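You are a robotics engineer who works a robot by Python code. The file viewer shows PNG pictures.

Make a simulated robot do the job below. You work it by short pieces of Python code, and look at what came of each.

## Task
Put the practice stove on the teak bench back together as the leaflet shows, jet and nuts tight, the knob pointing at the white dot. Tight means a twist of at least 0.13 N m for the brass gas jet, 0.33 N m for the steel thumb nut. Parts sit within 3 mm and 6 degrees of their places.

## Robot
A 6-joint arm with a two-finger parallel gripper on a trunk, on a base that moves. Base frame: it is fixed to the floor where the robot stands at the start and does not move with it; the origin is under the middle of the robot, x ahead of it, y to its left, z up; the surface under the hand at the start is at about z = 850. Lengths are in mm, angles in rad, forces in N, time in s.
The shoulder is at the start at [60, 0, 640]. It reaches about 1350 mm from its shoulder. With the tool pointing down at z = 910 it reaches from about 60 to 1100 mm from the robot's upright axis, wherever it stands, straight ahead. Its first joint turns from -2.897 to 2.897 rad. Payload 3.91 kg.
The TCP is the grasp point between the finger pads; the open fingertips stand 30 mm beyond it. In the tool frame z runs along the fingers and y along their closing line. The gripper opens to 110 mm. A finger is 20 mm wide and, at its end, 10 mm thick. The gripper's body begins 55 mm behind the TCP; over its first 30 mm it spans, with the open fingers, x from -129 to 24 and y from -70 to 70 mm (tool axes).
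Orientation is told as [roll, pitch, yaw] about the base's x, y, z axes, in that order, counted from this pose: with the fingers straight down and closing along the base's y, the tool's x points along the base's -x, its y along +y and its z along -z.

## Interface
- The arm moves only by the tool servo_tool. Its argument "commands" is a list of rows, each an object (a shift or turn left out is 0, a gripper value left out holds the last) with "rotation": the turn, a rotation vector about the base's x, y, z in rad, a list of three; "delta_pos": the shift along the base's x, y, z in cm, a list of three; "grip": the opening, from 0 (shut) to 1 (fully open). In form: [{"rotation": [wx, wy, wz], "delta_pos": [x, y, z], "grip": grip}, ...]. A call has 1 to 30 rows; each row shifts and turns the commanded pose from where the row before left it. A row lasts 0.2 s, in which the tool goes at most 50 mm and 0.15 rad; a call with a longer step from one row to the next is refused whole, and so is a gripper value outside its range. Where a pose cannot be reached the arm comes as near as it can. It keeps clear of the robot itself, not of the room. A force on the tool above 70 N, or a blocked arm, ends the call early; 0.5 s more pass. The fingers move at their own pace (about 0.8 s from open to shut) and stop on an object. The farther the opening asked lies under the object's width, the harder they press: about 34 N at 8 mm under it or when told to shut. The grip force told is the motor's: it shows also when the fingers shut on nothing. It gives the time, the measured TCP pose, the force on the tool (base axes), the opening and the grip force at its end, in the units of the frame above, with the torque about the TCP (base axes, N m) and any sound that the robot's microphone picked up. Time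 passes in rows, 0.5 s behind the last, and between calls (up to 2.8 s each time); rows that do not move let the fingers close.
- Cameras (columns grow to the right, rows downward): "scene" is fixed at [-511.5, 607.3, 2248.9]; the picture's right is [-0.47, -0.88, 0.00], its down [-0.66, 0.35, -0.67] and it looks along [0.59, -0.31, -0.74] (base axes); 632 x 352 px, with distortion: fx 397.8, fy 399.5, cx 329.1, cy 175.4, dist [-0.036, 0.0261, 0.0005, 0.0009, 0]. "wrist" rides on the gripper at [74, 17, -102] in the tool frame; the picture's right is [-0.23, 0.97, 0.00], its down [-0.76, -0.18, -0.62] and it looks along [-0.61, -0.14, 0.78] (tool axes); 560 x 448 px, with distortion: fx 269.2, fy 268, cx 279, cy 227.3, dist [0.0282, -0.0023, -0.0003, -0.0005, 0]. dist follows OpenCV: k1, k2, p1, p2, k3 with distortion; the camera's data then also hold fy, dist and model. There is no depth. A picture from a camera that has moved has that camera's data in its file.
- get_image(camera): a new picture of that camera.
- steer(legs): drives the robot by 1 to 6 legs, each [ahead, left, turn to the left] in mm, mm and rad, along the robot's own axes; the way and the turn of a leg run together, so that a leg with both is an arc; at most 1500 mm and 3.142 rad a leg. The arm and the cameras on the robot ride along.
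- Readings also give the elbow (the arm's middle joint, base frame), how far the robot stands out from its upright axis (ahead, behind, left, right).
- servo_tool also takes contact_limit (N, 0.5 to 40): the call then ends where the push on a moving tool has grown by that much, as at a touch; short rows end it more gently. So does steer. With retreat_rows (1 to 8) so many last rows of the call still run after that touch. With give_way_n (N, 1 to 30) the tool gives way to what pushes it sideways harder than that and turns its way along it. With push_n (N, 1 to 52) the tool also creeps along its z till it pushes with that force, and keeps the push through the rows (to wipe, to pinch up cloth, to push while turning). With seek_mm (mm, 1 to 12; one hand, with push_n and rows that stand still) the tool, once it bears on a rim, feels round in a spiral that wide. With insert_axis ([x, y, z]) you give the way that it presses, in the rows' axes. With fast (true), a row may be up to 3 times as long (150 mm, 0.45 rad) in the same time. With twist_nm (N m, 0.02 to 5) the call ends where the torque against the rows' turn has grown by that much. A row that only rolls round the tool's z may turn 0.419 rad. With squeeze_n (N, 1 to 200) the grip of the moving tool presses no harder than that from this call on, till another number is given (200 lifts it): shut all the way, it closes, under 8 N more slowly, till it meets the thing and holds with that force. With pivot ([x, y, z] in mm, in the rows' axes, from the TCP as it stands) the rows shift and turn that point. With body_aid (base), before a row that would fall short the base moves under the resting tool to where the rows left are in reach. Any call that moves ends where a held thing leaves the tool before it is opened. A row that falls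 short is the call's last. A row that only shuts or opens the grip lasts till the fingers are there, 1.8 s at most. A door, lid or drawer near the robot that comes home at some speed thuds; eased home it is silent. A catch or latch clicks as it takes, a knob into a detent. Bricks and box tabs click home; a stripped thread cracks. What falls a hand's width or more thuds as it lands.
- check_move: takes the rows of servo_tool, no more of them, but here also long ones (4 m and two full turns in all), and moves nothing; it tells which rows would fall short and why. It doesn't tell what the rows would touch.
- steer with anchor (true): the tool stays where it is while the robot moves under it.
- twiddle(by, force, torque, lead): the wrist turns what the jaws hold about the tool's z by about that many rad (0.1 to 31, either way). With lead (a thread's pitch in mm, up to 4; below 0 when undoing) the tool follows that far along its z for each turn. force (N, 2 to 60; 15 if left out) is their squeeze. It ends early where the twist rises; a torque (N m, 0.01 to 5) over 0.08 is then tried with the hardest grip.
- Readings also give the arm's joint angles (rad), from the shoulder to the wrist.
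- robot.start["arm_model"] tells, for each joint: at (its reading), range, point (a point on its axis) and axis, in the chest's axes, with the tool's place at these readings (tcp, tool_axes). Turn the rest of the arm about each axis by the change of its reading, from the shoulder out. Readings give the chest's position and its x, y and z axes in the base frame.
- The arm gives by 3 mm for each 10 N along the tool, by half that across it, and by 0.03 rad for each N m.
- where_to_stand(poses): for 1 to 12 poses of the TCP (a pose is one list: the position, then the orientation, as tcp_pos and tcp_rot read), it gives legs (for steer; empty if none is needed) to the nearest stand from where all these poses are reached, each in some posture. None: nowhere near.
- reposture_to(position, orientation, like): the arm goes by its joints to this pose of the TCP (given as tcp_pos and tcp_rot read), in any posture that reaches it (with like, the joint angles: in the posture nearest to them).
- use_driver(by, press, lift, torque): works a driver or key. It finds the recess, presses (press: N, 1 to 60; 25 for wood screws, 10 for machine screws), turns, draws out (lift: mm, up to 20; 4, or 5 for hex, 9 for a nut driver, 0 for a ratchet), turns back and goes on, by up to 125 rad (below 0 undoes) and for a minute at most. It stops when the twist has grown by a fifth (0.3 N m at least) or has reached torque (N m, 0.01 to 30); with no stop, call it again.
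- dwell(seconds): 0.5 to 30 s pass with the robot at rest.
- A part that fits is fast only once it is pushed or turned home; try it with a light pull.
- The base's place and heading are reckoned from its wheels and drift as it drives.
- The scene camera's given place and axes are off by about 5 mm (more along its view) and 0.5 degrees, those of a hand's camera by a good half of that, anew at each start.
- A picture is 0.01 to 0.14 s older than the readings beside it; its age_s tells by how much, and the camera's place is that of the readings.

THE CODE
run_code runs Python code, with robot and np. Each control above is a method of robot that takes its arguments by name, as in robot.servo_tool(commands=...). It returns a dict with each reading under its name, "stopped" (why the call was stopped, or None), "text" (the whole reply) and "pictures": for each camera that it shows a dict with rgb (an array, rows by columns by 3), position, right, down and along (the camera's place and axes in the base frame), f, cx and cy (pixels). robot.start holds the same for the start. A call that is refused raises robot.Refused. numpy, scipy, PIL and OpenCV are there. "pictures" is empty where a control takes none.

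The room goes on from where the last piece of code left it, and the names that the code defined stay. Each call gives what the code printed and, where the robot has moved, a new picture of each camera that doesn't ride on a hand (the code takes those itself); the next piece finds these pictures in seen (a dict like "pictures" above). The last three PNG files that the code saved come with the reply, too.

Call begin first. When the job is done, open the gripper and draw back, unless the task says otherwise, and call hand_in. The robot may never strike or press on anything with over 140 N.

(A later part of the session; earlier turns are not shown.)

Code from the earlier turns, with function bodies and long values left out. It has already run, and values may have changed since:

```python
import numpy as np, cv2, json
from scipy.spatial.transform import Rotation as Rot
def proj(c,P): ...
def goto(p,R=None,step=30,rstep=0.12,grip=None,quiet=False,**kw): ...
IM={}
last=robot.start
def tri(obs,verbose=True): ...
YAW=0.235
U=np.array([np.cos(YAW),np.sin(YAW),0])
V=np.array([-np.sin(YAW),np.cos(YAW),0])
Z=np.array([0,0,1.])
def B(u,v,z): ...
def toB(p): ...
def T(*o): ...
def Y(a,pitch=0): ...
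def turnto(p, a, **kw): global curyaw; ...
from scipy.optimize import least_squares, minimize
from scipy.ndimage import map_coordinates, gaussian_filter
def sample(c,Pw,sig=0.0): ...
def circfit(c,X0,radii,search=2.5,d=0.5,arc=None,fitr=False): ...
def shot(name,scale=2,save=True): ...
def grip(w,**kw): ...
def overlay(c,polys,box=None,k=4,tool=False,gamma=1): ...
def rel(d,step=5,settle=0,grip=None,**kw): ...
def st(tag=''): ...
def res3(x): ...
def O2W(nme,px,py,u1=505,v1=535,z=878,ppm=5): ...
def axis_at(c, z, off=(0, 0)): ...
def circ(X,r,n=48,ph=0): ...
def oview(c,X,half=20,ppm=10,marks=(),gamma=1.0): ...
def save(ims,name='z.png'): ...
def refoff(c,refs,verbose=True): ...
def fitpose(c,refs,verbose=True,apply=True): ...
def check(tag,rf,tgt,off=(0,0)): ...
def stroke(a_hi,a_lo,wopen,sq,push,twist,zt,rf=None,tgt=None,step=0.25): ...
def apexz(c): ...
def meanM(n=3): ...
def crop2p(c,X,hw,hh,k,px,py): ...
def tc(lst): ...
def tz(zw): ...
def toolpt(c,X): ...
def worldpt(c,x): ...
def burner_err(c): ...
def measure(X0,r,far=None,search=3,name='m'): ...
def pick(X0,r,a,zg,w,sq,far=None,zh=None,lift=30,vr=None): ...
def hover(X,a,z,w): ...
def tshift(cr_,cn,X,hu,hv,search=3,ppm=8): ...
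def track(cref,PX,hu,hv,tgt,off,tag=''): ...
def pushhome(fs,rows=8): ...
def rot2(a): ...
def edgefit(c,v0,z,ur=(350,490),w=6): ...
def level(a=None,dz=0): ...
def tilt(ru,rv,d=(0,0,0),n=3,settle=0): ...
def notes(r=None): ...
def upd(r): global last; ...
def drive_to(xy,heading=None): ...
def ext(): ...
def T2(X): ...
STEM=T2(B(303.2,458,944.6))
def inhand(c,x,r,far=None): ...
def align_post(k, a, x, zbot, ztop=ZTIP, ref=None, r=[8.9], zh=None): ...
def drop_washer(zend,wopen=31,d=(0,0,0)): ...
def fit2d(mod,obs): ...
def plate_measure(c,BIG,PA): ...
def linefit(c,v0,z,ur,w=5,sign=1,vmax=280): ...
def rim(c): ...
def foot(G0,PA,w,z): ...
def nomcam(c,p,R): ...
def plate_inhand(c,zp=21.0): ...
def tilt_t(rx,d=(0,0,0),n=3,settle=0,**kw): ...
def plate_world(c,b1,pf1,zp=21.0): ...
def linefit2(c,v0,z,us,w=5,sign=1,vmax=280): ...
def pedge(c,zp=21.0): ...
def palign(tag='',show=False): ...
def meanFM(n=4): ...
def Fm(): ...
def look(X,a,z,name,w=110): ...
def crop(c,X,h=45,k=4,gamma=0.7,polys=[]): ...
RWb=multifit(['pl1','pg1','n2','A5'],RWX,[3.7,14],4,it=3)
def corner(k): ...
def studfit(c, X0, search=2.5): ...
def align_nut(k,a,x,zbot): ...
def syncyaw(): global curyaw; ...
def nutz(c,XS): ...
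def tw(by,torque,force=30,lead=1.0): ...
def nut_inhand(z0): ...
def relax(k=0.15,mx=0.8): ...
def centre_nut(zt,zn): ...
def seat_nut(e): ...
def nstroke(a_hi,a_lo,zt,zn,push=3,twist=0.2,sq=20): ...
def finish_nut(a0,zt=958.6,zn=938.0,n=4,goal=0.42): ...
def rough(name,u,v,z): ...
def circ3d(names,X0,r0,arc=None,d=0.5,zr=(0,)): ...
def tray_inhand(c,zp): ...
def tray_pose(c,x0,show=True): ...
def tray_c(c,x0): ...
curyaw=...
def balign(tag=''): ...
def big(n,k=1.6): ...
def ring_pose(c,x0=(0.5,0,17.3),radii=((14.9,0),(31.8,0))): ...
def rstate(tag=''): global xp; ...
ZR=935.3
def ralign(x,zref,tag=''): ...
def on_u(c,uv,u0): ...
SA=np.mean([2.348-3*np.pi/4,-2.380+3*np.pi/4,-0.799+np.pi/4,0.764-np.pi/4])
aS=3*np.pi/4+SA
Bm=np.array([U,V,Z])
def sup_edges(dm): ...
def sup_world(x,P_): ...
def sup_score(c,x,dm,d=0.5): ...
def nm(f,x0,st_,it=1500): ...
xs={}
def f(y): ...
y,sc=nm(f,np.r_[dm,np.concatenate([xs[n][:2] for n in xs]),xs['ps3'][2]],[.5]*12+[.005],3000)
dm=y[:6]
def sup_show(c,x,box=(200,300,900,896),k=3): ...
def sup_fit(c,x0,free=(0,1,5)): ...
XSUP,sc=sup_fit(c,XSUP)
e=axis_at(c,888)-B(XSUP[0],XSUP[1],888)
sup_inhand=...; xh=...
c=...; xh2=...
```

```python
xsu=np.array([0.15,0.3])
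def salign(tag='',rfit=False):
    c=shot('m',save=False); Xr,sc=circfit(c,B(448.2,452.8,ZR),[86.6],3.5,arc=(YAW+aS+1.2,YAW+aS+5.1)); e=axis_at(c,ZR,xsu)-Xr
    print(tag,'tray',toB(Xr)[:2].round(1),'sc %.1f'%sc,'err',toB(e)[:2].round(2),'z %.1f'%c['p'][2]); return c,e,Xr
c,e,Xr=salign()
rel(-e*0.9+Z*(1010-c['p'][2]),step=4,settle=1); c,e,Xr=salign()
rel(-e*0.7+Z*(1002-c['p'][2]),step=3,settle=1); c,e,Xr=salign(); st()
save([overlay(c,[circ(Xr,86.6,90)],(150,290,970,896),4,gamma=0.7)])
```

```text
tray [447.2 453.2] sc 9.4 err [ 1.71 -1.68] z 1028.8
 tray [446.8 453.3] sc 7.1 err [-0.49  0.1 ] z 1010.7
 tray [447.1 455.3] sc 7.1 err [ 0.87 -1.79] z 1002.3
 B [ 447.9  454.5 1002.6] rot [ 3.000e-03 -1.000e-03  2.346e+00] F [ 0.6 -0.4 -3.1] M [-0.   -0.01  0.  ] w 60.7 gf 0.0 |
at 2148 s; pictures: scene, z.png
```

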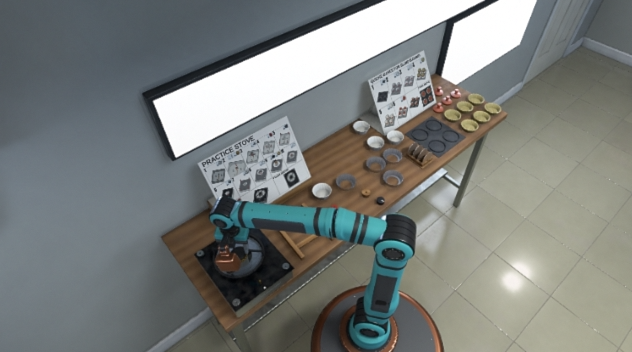

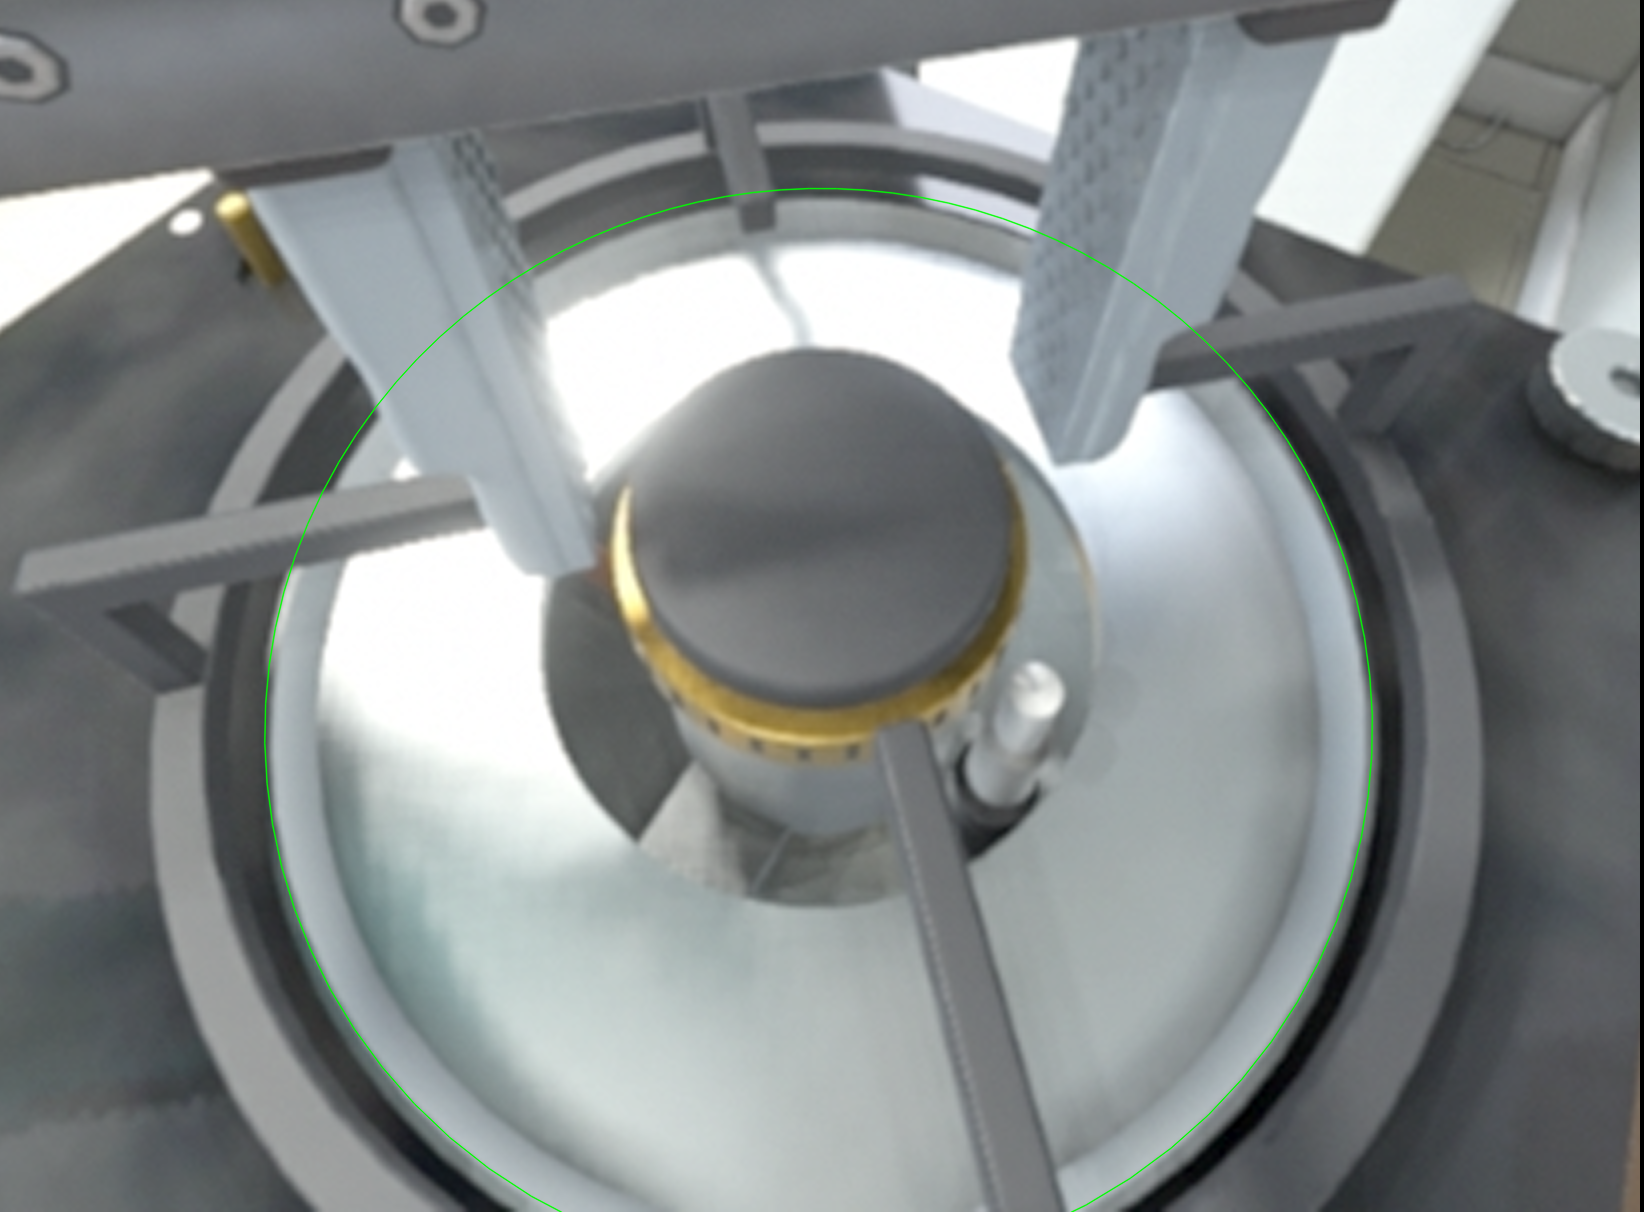

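```python
def rimfit(c,X0,r0=86.6,a=None):
    a=(curyaw if a is None else a)+YAW
    th=a+np.r_[np.linspace(-0.45,0.55,24),np.linspace(1.75,2.9,30),np.linspace(3.4,4.6,30)]; e=np.stack([np.cos(th),np.sin(th),0*th],-1); rs=np.arange(r0-4,r0+4,0.1)
    X=X0.copy()
    Pw=X+e[:,None,:]*rs[None,:,None]; I=gaussian_filter(sample(c,Pw).mean(-1),(0,2.5)); g=-np.gradient(I,axis=1); rr=rs[g.argmax(1)]
    uv=proj(c,X+e*r0); ok=(uv[:,1]>3)&(uv[:,1]<290)&(g.max(1)>0.6); A=np.c_[e[:,:2],np.ones(len(e))]; ok0=ok.copy()
    for _ in range(5):
        s=np.linalg.lstsq(A[ok],rr[ok],rcond=None)[0]; res=rr-A@s; ok=ok0&(np.abs(res)<max(0.25,2.5*np.median(np.abs(res[ok0]))))
    return X+np.r_[s[:2],0],s[2],ok.sum(),res[ok].std()
def salign(tag=''):
    c=shot('m',save=False); Xr,r,n,sd=rimfit(c,B(447.8,453.5,ZR)); e=axis_at(c,ZR,xsu)-Xr
    print(tag,'tray',toB(Xr)[:2].round(1),'r %.2f n %d sd %.2f'%(r,n,sd),'err',toB(e)[:2].round(2),'z %.1f'%c['p'][2]); return c,e,Xr
c,e,Xr=salign()
rel(-e*0.7+Z*(998.5-c['p'][2]),step=2,settle=2,contact_limit=3); st(); c,e,Xr=salign()
```

```text
tray [448.  453.8] r 85.19 n 53 sd 0.10 err [-0.12 -0.21] z 1002.3
 B [448.  453.6 998.5] rot [ 3.000e-03 -1.000e-03  2.346e+00] F [ 0.1  0.8 -2.8] M [ 0.01 -0.02 -0.02] w 60.7 gf 0.0 | 
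 tray [448.6 453.2] r 85.54 n 55 sd 0.14 err [-0.87  0.02] z 997.9
at 2149 s; pictures: scene
```

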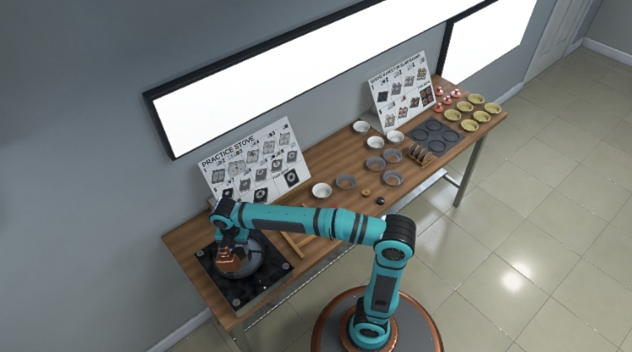

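```python
for i in range(11):
    F=Fm(); dd=-e*0.5 if i<1 else (B(F[0],F[1],0)*0.12 if np.linalg.norm(F[:2])>1 else 0*U)
    rel(Z*-1.6+dd,step=0.9,settle=2); c,e,Xr=salign('F %s M %s'%(Fm().round(1),toB(np.array(last['moment'])).round(2)))
    if Fm()[2]>-1.0 or np.linalg.norm(Fm()[:2])>3: break
xh2,i1=sup_inhand(c,xh); print('ring bottom',c['p'][2]+xh2[2])
save([overlay(c,[],(150,290,970,896),4,gamma=0.7)])
```

```text
F [ 0.5 -0.2 -4.1] M [-0.02  0.    0.02] tray [448.3 453.1] r 85.57 n 51 sd 0.13 err [-0.55  0.22] z 996.6
F [-0.2 -0.3 -3.5] M [ 0.01 -0.    0.  ] tray [446.6 453.5] r 86.88 n 54 sd 0.11 err [ 0.63 -0.29] z 995.1
F [-0.   0.1 -3.5] M [0.   0.01 0.  ] tray [447.7 453.3] r 86.79 n 56 sd 0.10 err [ 0.86 -0.03] z 993.6
F [ 0.2  0.  -3.5] M [ 0.   -0.03  0.01] tray [446.7 453.3] r 87.15 n 63 sd 0.08 err [0.29 0.11] z 992.5
F [ 0.3 -0.2 -4. ] M [-0.02 -0.04 -0.01] tray [447.1 453.6] r 86.91 n 62 sd 0.08 err [-0.15 -0.27] z 990.6
F [-0.1  0.1 -3.7] M [ 0.04  0.   -0.03] tray [448.  452.7] r 86.62 n 66 sd 0.09 err [0.38 0.42] z 988.1
F [-0.   0.2 -1.1] M [ 0.17 -0.16  0.  ] tray [446.9 452.7] r 86.60 n 62 sd 0.09 err [0.02 0.04] z 987.7
F [-1.6 -0.3  2.8] M [ 0.17 -0.09  0.03] tray [446.8 452.8] r 86.65 n 62 sd 0.08 err [0.21 0.02] z 987.7
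  sup inhand [-2.3400e-01  2.5200e-01 -6.0855e+01  5.0000e-03  3.0000e-03  2.0000e-03] sc 5.2
ring bottom 926.8015189215103
at 2156 s; pictures: scene, z.png
```

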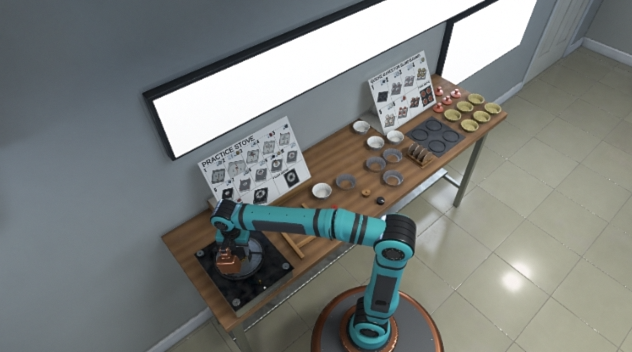

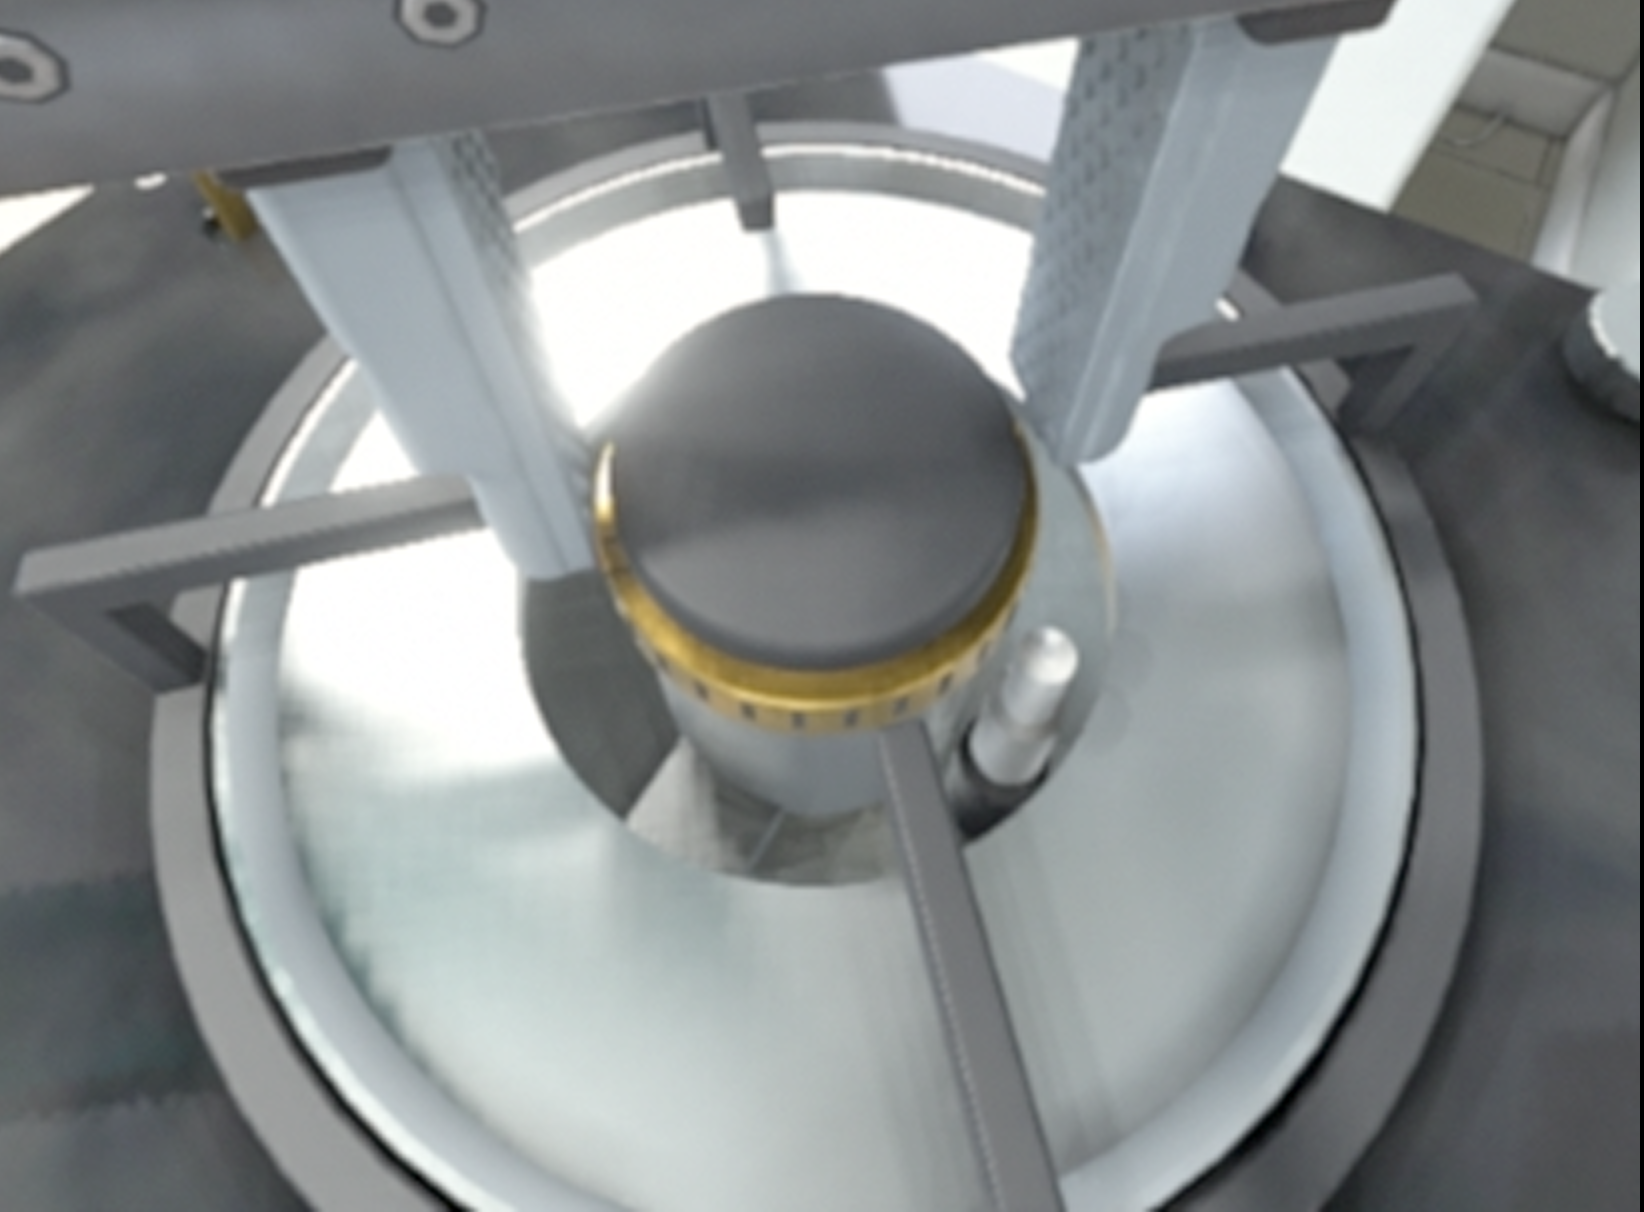

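```python
rel(Z*0.9,settle=1); grip(56); st('rel'); rel(Z*22,step=4,contact_limit=3); st('up')
rel(Z*50,step=15); turnto(B(420,453,1060),0,grip=1.0); rel([0,0,0]); c=shot('sd1',2)
xs1,sc=sup_fit(c,[447.3,453,926,0,0,np.pi/4-0.012]); print(xs1.round(3),sc)
goto(B(315,455,1010),Y(0),quiet=True); rel([0,0,0]); c=shot('st1',save=False)
turnto(B(310,455,1010),np.pi/2); rel([0,0,0]); c=shot('st2',save=False)
turnto(B(310,455,1010),np.pi); rel([0,0,0]); c=shot('st3',save=False)
save([crop(IM[n],STEM-Z*8,h=60,k=4,gamma=0.6,polys=[STEM]) for n in['st1','st2','st3','rs2']])
```

```text
rel B [447.4 453.8 986.2] rot [-3.000e-03 -1.000e-03  2.344e+00] F [-0.8 -0.2  0. ] M [-0.   -0.01 -0.02] w 55.9 gf 0.0 | 
up B [ 447.4  453.7 1009.3] rot [-1.000e-03 -1.000e-03  2.344e+00] F [0.9 0.4 0.1] M [-0.01  0.01 -0.02] w 55.6 gf 0.1 | 
[4.47974e+02 4.52871e+02 9.26000e+02 0.00000e+00 0.00000e+00 7.69000e-01] 5.5919099983801015
at 2174 s; pictures: scene, sd1.png, z.png
```

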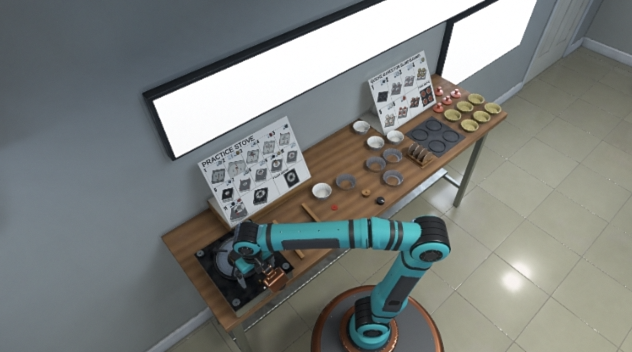

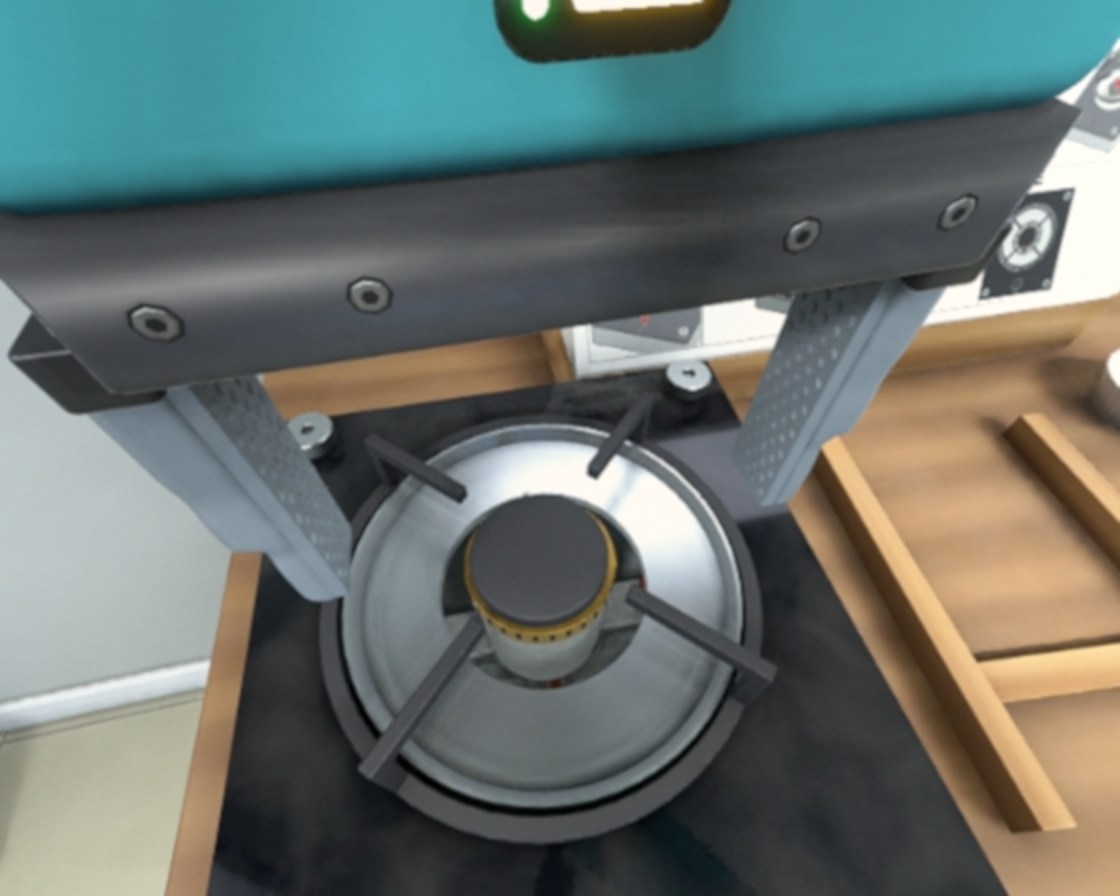

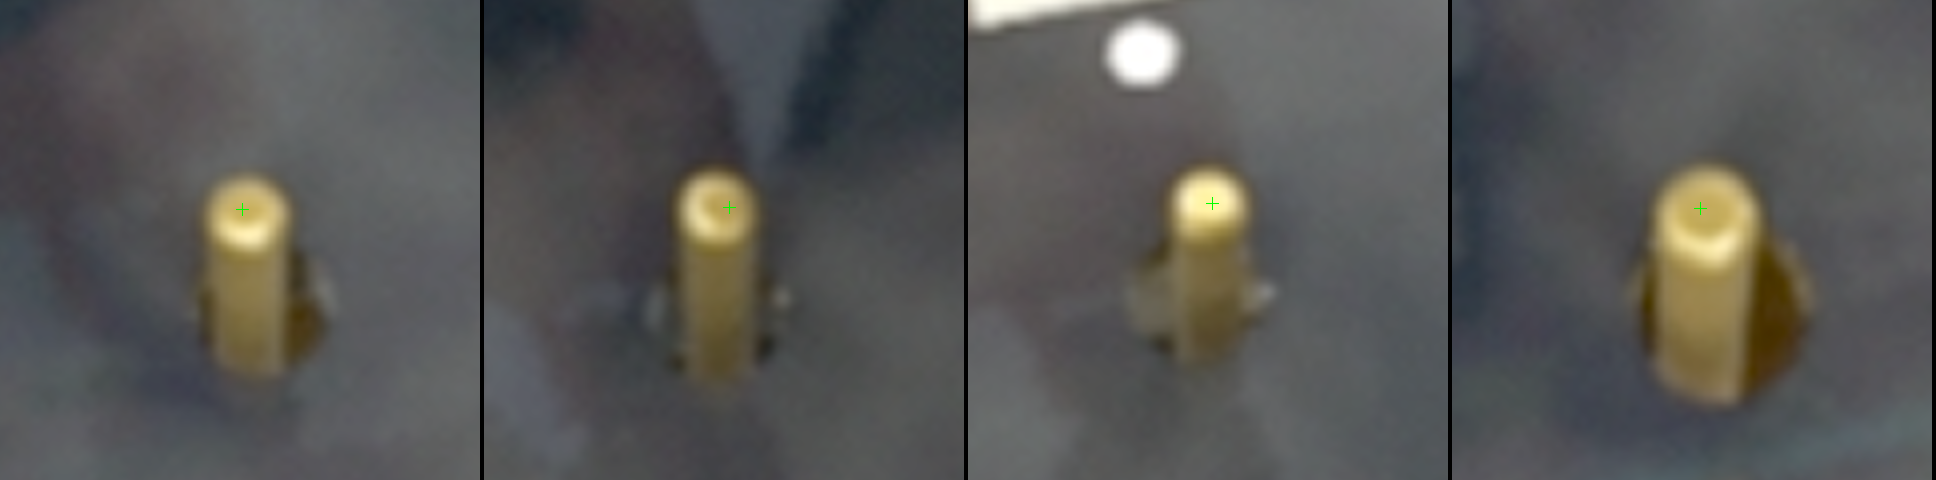

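```python
ob=[]
for n in['st1','st2','st3','rs2']:
    X,sc,r=studfit(IM[n],STEM); ob.append((IM[n],proj(IM[n],X))); print(n,toB(X).round(2),round(sc,1),round(r,2))
STM=tri(ob,False); print(toB(STM))
def dotfit(c,X0,search=3): return circfit(c,X0,[2.9],search)
ob=[]
for n in['st1','st2','st3','rs2']:
    X,sc=dotfit(IM[n],B(284.5,455.5,926)); ob.append((IM[n],proj(IM[n],X))); print(n,toB(X).round(2),round(sc,1))
DOT=tri(ob,False); print(toB(DOT))
turnto(B(350,300,1040),1.5,grip=38/110); turnto(B(421,-9,1030),0,grip=38/110)
xw,z0=pick(RWb,[3.55,14],0,881.0,38,14,zh=908,vr=15)
```

```text
st1 [309.66 455.77 944.6 ] 7.5 2.7
st2 [308.69 457.29 944.6 ] 7.9 2.32
st3 [308.86 455.95 944.6 ] 9.1 2.3
rs2 [309.18 455.86 944.6 ] 8.8 2.79
[308.95494854 456.06790732 945.93944207]
st1 [283.46 455.27 926.  ] 14.4
st2 [283.1  455.77 926.  ] 13.6
st3 [284.17 455.04 926.  ] 13.0
rs2 [283.57 455.29 926.  ] 16.2
[283.52574537 455.34640139 925.73601569]
hover err [1.29 0.66] sc 16.1
low err [0.5  0.23] sc 16.9
at B [422.7  -8.7 882.7] rot [-0.001  0.001  0.002] F [0.7 0.2 0. ] M [ 0.02  0.01 -0.02] w 38.4 gf 0.1 | 
grip B [422.6  -8.8 882.5] rot [-0.003 -0.004  0.004] F [ 0.2 -0.1 -0.1] M [ 0.03 -0.04 -0.01] w 25.3 gf 13.1 | 
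in hand [-0.75 -0.38 28.35] z 882.18
lift B [422.4  -8.1 910.8] rot [-0.005 -0.004  0.004] F [-0.7 -0.2  0.2] M [ 0.02 -0.   -0.01] w 25.3 gf 13.3 | 
in hand [-0.68 -0.48 28.35] sc 13.7
at 2188 s; pictures: scene, z.png
```

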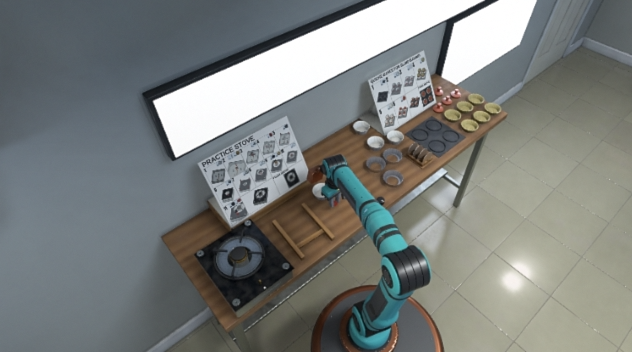

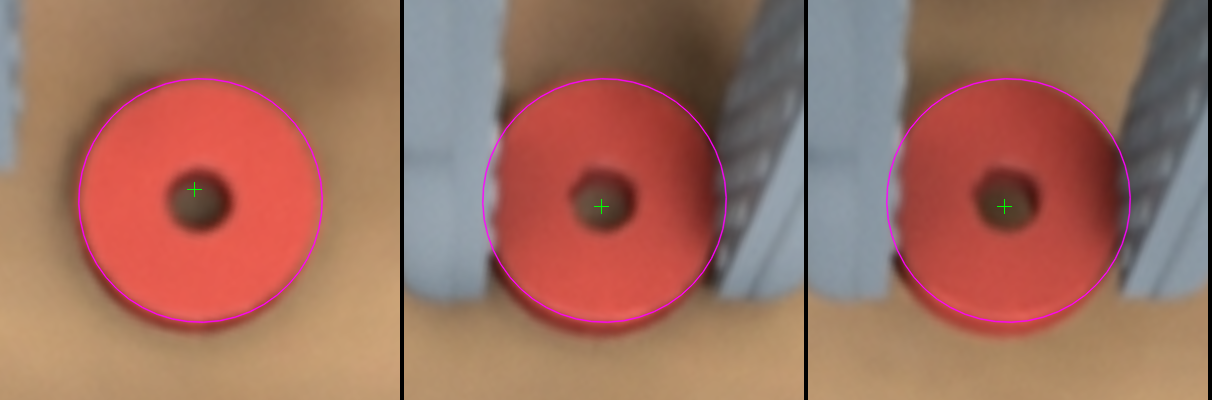

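```python
ZS=945.3; DSD=B(25.5,0.72,0); zb=z0-850.2
def dalign(x,tag=''):
    c=shot('m',save=False); Xd,sc=dotfit(c,DOT,3.5); S=Xd*[1,1,0]+DSD+Z*ZS; e=axis_at(c,ZS,x[:2])-S; print(tag,'dot',toB(Xd)[:2].round(1),'sc %.1f'%sc,'err',toB(e)[:2].round(2),'z %.1f'%c['p'][2]); return c,e,Xd
goto(B(400,0,1020),Y(0),step=15,quiet=True); goto(B(309,456,1025),Y(0),step=20,quiet=True); rel([0,0,0])
c,e,Xd=dalign(xw); X,sc,r=studfit(c,STM*[1,1,0]+Z*ZS); print('stem-dot',toB(X-Xd).round(2),sc,r)
X,sc=circfit(c,worldpt(c,xw),[3.55,14],2); print(toolpt(c,X).round(2),sc); xw=0.5*(xw+toolpt(c,X))
rel(-e+Z*(ZS+zb+11-c['p'][2]),step=4,settle=1); c,e,Xd=dalign(xw)
rel(-e*0.7+Z*(ZS+zb+4-c['p'][2]),step=3,settle=1); c,e,Xd=dalign(xw)
if np.linalg.norm(e)>0.6: rel(-e*0.7+Z*-1.5,settle=1); c,e,Xd=dalign(xw)
save([overlay(c,[circ(Xd,2.9)],(450,430,690,700),6,gamma=0.8)])
```

```text
dot [283.8 455.5] sc 14.1 err [1.43 0.  ] z 1023.3
stem-dot [25.35  0.66 19.56] 7.2328000014168445 2.771829545041842
[-0.73 -0.38 28.35] 15.709849625071937
 dot [283.  454.6] sc 14.3 err [0.67 0.78] z 989.7
 dot [284.2 454.8] sc 15.1 err [-0.7  -0.04] z 980.7
 dot [283.7 456. ] sc 15.4 err [ 0.2  -0.54] z 978.6
at 2200 s; pictures: scene, z.png
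```

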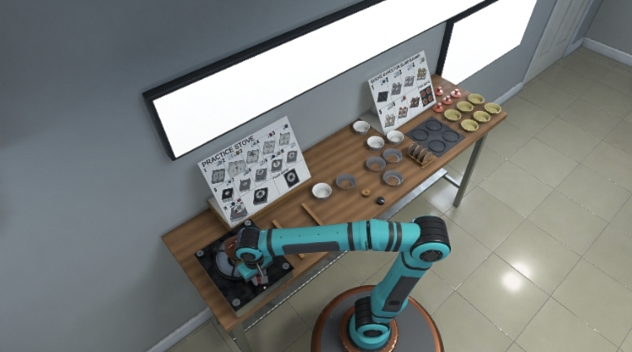

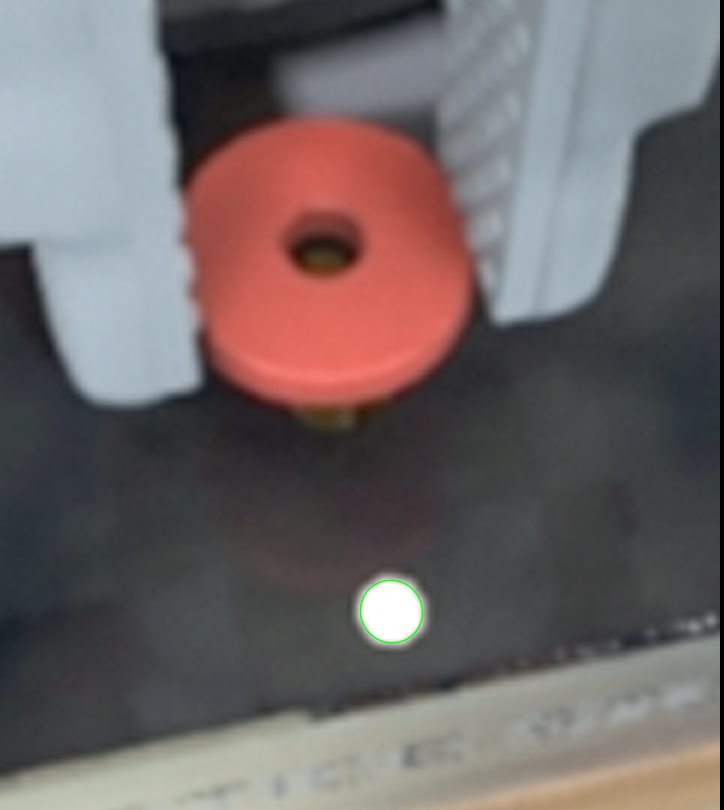

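```python
rel(V*0.3+Z*-6,step=1,contact_limit=2.5,settle=1); st(); c,e,Xd=dalign(xw); i1=overlay(c,[],(450,430,690,700),4,gamma=0.8)
if c['p'][2]<ZS+zb-2.5:
    for it in range(3):
        F=Fm(); rel(Z*(925.9+zb+0.4-c['p'][2])-e*0.4,step=1.2,contact_limit=3,settle=1); st('down'); c,e,Xd=dalign(xw)
        if c['p'][2]<925.9+zb+1.5 or last['force'][2]>2: break
save([i1,overlay(c,[],(450,430,690,700),4,gamma=0.8)])
```

```text
B [308.5 456.9 972.6] rot [-0.002  0.002  0.002] F [0.1 0.5 0.3] M [-0.01  0.02  0.  ] w 25.3 gf 12.9 | 
 dot [284.3 455.7] sc 15.4 err [ 0.29 -0.49] z 972.3
down B [309.9 455.5 957.9] rot [-0.002  0.002  0.002] F [ 0.7 -0.6 -0.6] M [-0.02  0.    0.04] w 25.3 gf 13.1 | 
 dot [283.9 455. ] sc 15.4 err [ 0.63 -0.64] z 957.6
at 2204 s; pictures: scene, z.png
```

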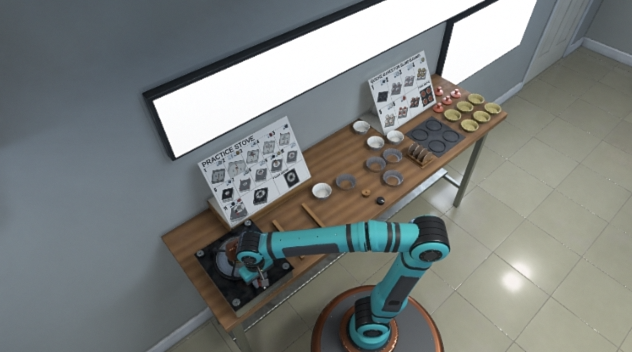

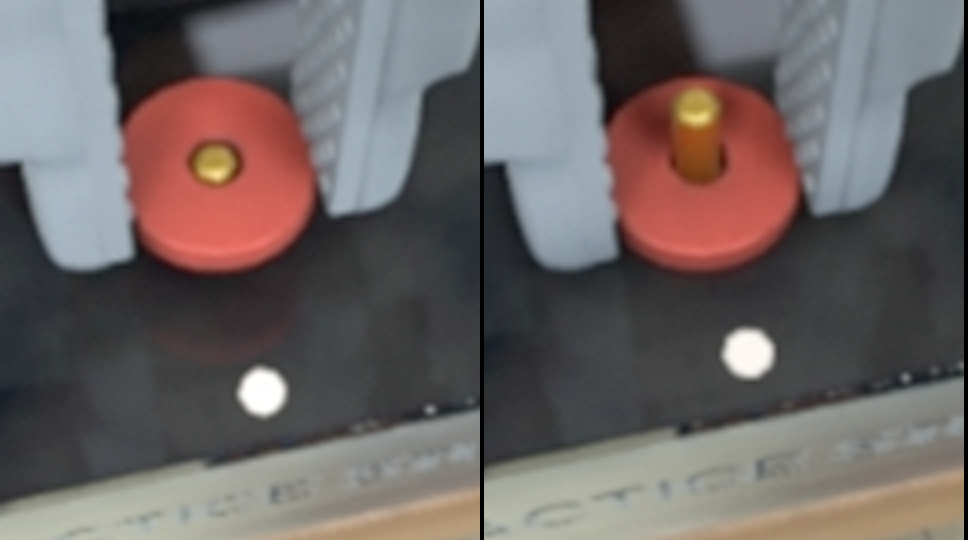

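```python
grip(36); rel(Z*35,step=7); rel([0,0,0]); c=shot('rw1',save=False); i1=overlay(c,[],(450,480,690,720),4,gamma=0.8)
goto(B(309,456,1030),Y(0),quiet=True,grip=50/110); goto(B(310,-180,1000),Y(0),quiet=True,grip=1.0); goto(B(300,-180,950),Y(0),quiet=True); rel([0,0,0]); c=shot('kn1',2)
turnto(B(310,-180,960),np.pi/2); rel([0,0,0]); c=shot('kn2',save=False)
turnto(B(310,-180,960),np.pi-0.55); rel([0,0,0]); st(); c=shot('kn3',save=False)
K0=rough('n4',298,672,870); print(toB(K0))
X1,sc,r=circfit(IM['kn1'],K0,[17.5],5,fitr=True); print(toB(X1),sc,r)
KN,rk=circ3d(['n4','kn1','kn2','kn3'],X1,17.3,zr=(-3,0,3))
save([i1]+[crop(IM[n],KN,h=76,k=2,gamma=0.6,polys=[circ(KN,rk)]) for n in['n4','kn1','kn2','kn3']])
```

```text
NOTE: ['out of reach, approached as far as the arm can: row 6 (row 6: joint 6 at its end (1 is at the shoulder); short by 1.0 mm and 0.122 rad)']
 B [ 311.6 -179.2  961.3] rot [7.000e-03 1.000e-03 2.176e+00] F [-0.4 -0.3  0.3] M [-0.05  0.    0.02] w 110.0 gf 0.0 | 
[ 311.1730926 -183.1699467  870.       ]
[ 307.51694215 -182.87171573  870.        ] 6.698339708293373 17.448452137055256
[ 307.79 -182.76  869.27] r 17.44 sc 6.2
at 2219 s; pictures: scene, kn1.png, z.png
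```

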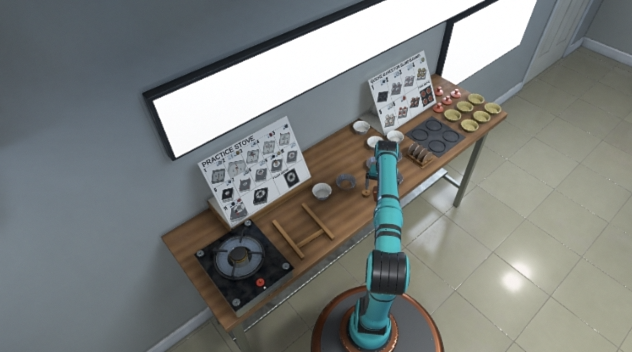

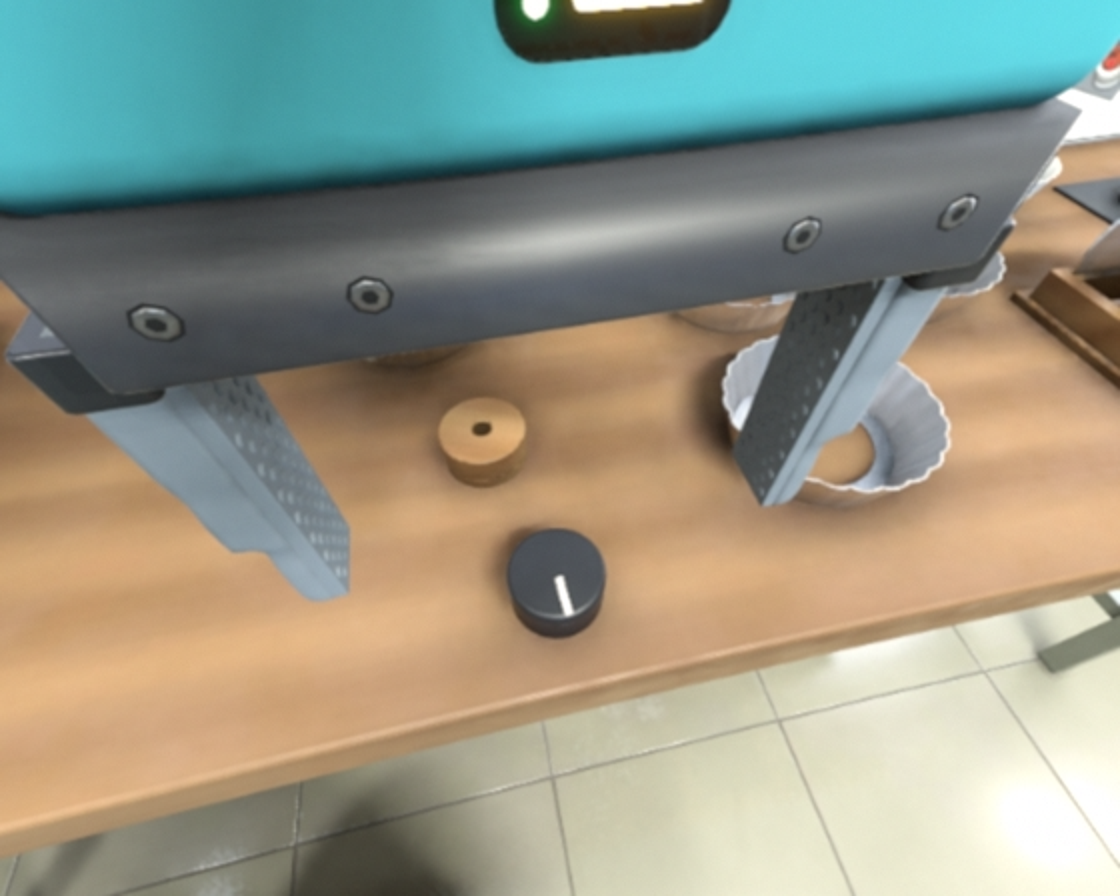

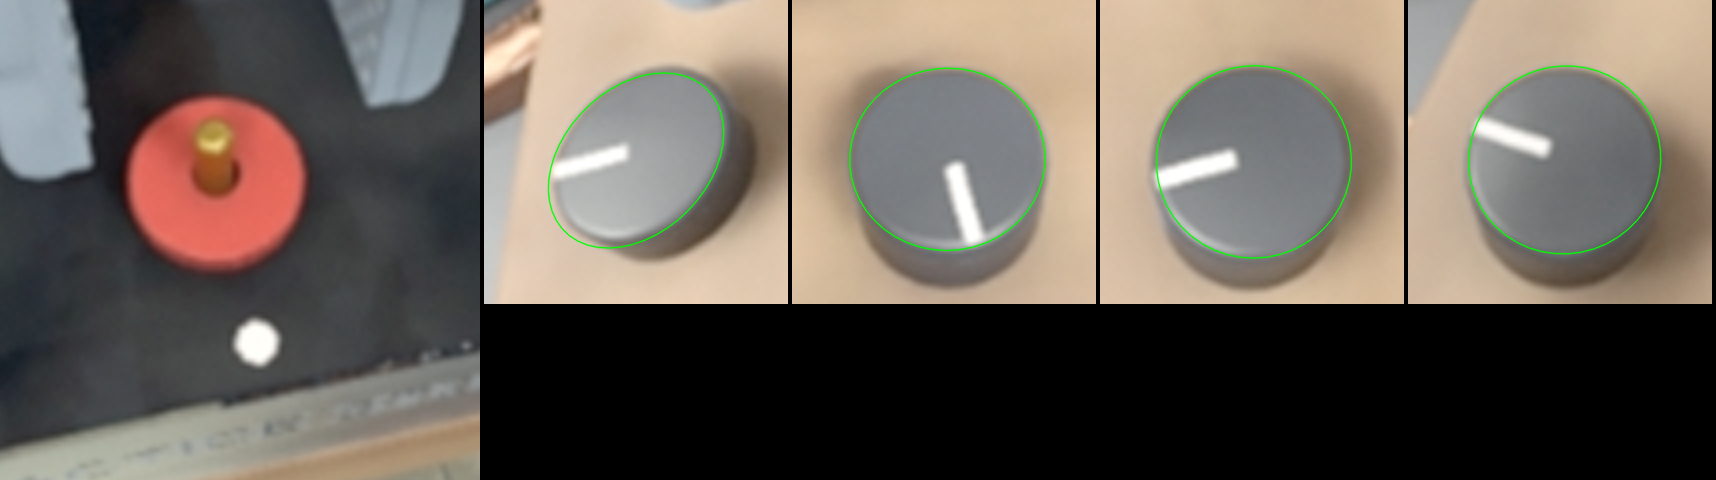

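```python
curyaw=last['tcp_rot'][2]-YAW; print(curyaw)
def linedir(c,X):
    g=np.arange(-19,19,0.15); A,Bv=np.meshgrid(g,g,indexing='ij'); Pw=X+A[...,None]*U+Bv[...,None]*V; I=sample(c,Pw).mean(-1); R_=np.hypot(A,Bv)
    bg=np.median(I[R_<14]); w=np.clip(I-(bg+0.5*(I[R_<14].max()-bg)),0,None)*(R_<16.0)
    m=np.array([(w*A).sum(),(w*Bv).sum()])/w.sum(); d=np.stack([A-m[0],Bv-m[1]],-1); C=np.einsum('ij,ijk,ijl->kl',w,d,d); v=np.linalg.eigh(C)[1][:,1]; v*=np.sign(v@m)
    return np.arctan2(-v[1],-v[0]),np.arctan2(-m[1],-m[0]),m
for n in['kn1','kn2','kn3']:
    X,sc=circfit(IM[n],KN,[17.45],2); print(n,linedir(IM[n],X+Z*0.5))
turnto(B(308,-183,960),0,grip=46/110)
xk,z0=pick(KN,[17.45],0,884.5,46,22,far=2.0,zh=920,vr=20)
c=shot('kh',save=False); d=nomcam(c,B(0,0,0),Y(0)); Xk=worldpt(d,xk); print(linedir(d,Xk+Z*0.5))
```

```text
2.176
kn1 (np.float64(0.03143951118625281), np.float64(0.04929453590884321), array([-9.53688309, -0.47049738]))
kn2 (np.float64(0.04179713175573298), np.float64(0.02522023102271102), array([-9.7897427 , -0.24695193]))
kn3 (np.float64(0.04124656779938731), np.float64(0.04503520736599194), array([-10.00212485,  -0.45075254]))
hover err [0.65 0.01] sc 6.4
low err [0.48 0.5 ] sc 5.8
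at B [ 307.  -181.9  884.2] rot [-0.002 -0.001  0.005] F [-0.   0.3  0.4] M [-0.04 -0.05 -0.02] w 45.7 gf 0.1 | 
grip B [ 308.1 -183.2  885.4] rot [0.    0.001 0.005] F [-0.9  0.4 -0.2] M [ 0.    0.   -0.01] w 35.1 gf 19.2 | 
in hand [-0.42  0.11 15.05] z 884.32
lift B [ 307.8 -182.   914.1] rot [0.    0.001 0.005] F [0. 0. 0.] M [ 0.01 -0.01 -0.02] w 35.1 gf 18.8 | 
in hand [-0.38  0.07 15.05] sc 7.5
(np.float64(0.03063626860898051), np.float64(0.062474929475476323), array([-9.31961339, -0.58300089]))
at 2230 s; pictures: scene, z.png
```

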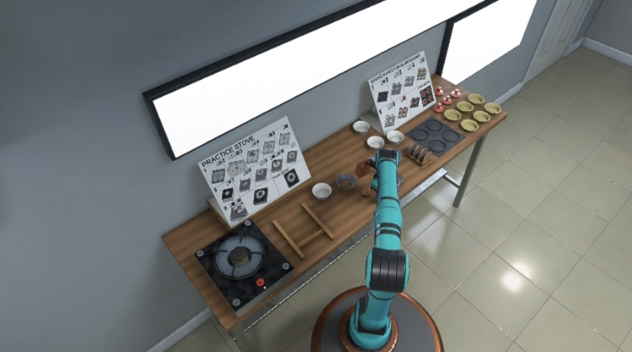

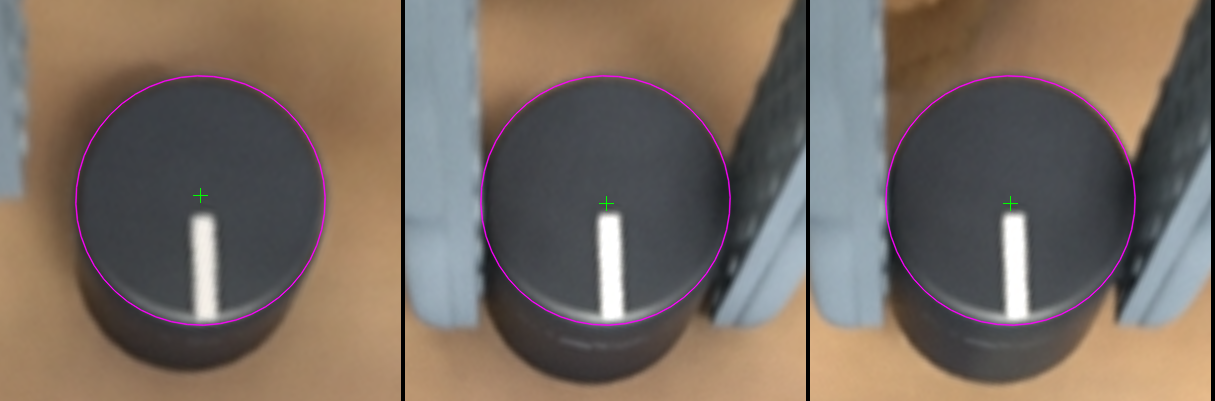

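```python
zb=z0-850.2
Xb_,sc=circfit(d,worldpt(d,np.array([0,0,zb-0.5])),[17.55],2,arc=(YAW+np.pi-1.1,YAW+np.pi+0.8)); print('bottom',toolpt(d,Xb_).round(2),sc)
xk=np.array([0.5*(xk[0]+toolpt(d,Xb_)[0]),0.05,15.05]); print(xk)
ak=-0.03
goto(B(310,-183,1020),Y(0),step=20,quiet=True); goto(B(309,456,1030),Y(ak),step=25,quiet=True); curyaw=ak; rel([0,0,0])
c,e,Xd=dalign(xk)
rel(-e+Z*(ZS+zb+11-c['p'][2]),step=4,settle=1); c,e,Xd=dalign(xk)
rel(-e*0.7+Z*(ZS+zb+4-c['p'][2]),step=3,settle=1); c,e,Xd=dalign(xk)
if np.linalg.norm(e)>0.6: rel(-e*0.7+Z*-1.5,settle=1); c,e,Xd=dalign(xk)
st(); print(linedir(c,worldpt(c,xk)+Z*0.5))
save([overlay(c,[circ(Xd,2.9)],(450,400,690,700),6,gamma=0.8)])
```

```text
bottom [-2.300e-01 -2.000e-02  3.362e+01] 10.50742950816378
[-0.30441477  0.05       15.05      ]
 dot [284.  455.8] sc 13.9 err [ 1.02 -2.49] z 1027.5
 dot [283.6 455.9] sc 15.1 err [-0.98  0.33] z 991.1
 dot [283.3 455.7] sc 14.9 err [0.41 0.31] z 982.5
 B [309.  457.  982.7] rot [-0.001 -0.003 -0.022] F [ 0.7 -0.1 -0.4] M [-0.02 -0.01  0.01] w 35.1 gf 19.3 | 
(np.float64(0.009076579429204458), np.float64(0.03877815749937744), array([-9.36916176, -0.36350105]))
at 2241 s; pictures: scene, z.png
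```

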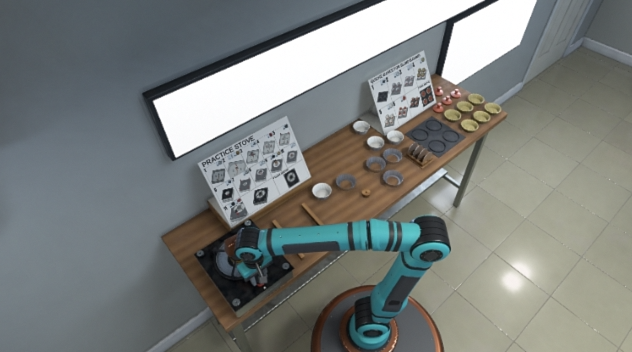

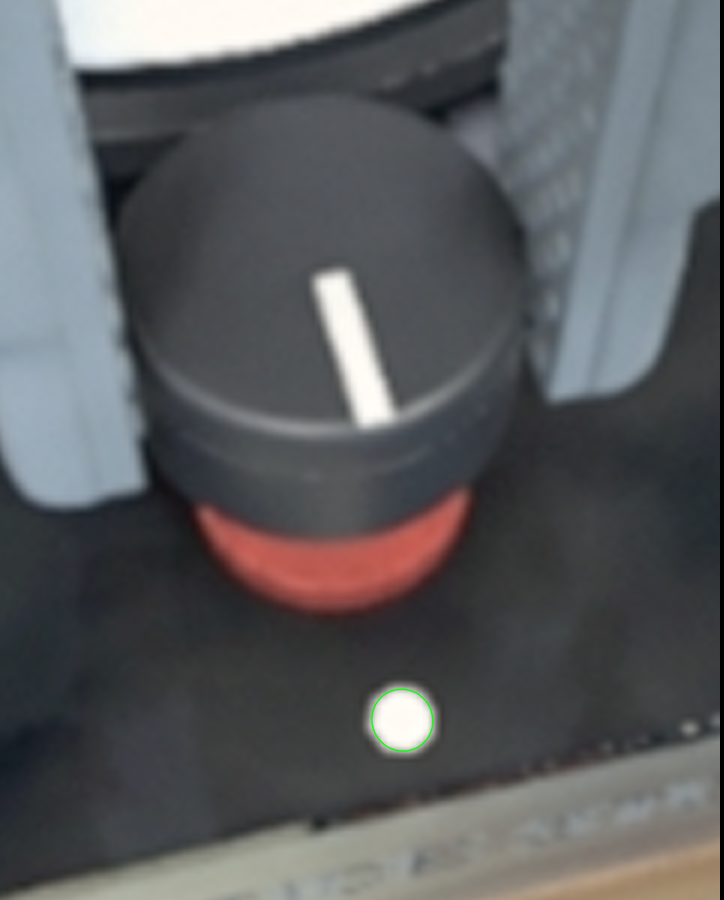

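```python
rel(B(-0.1,-0.5,-1.5),settle=1); c,e,Xd=dalign(xk)
rel(Z*-18,step=1,contact_limit=3); st('touch'); c,e,Xd=dalign(xk); print('depth',ZS+zb-c['p'][2])
pushhome((3,),rows=8); c,e,Xd=dalign(xk); print('depth',ZS+zb-c['p'][2],'bottom',c['p'][2]-zb)
save([overlay(c,[],(450,400,690,700),4,gamma=0.8)])
```

```text
dot [283.8 456.1] sc 15.3 err [-0.88 -0.11] z 982.0
touch B [309.4 455.5 966.7] rot [ 0.    -0.003 -0.022] F [-1.4  0.9  0.8] M [ 0.02  0.05 -0.03] w 35.1 gf 19.3 | stopped in row 17: the force on the tool changed by as much as was ask
 dot [284.2 454.3] sc 15.5 err [-0.54 -0.01] z 966.8
depth 12.630339403754306
push 3 B [309.5 455.5 966.7] rot [ 0.    -0.003 -0.022] F [-0.7  0.6  3. ] M [ 0.06 -0.    0.02] w 35.1 gf 19.1 | 
 dot [284.2 454.3] sc 15.7 err [-0.53 -0.01] z 966.7
depth 12.680441097206653 bottom 932.6195589027933
at 2248 s; pictures: scene, z.png
```

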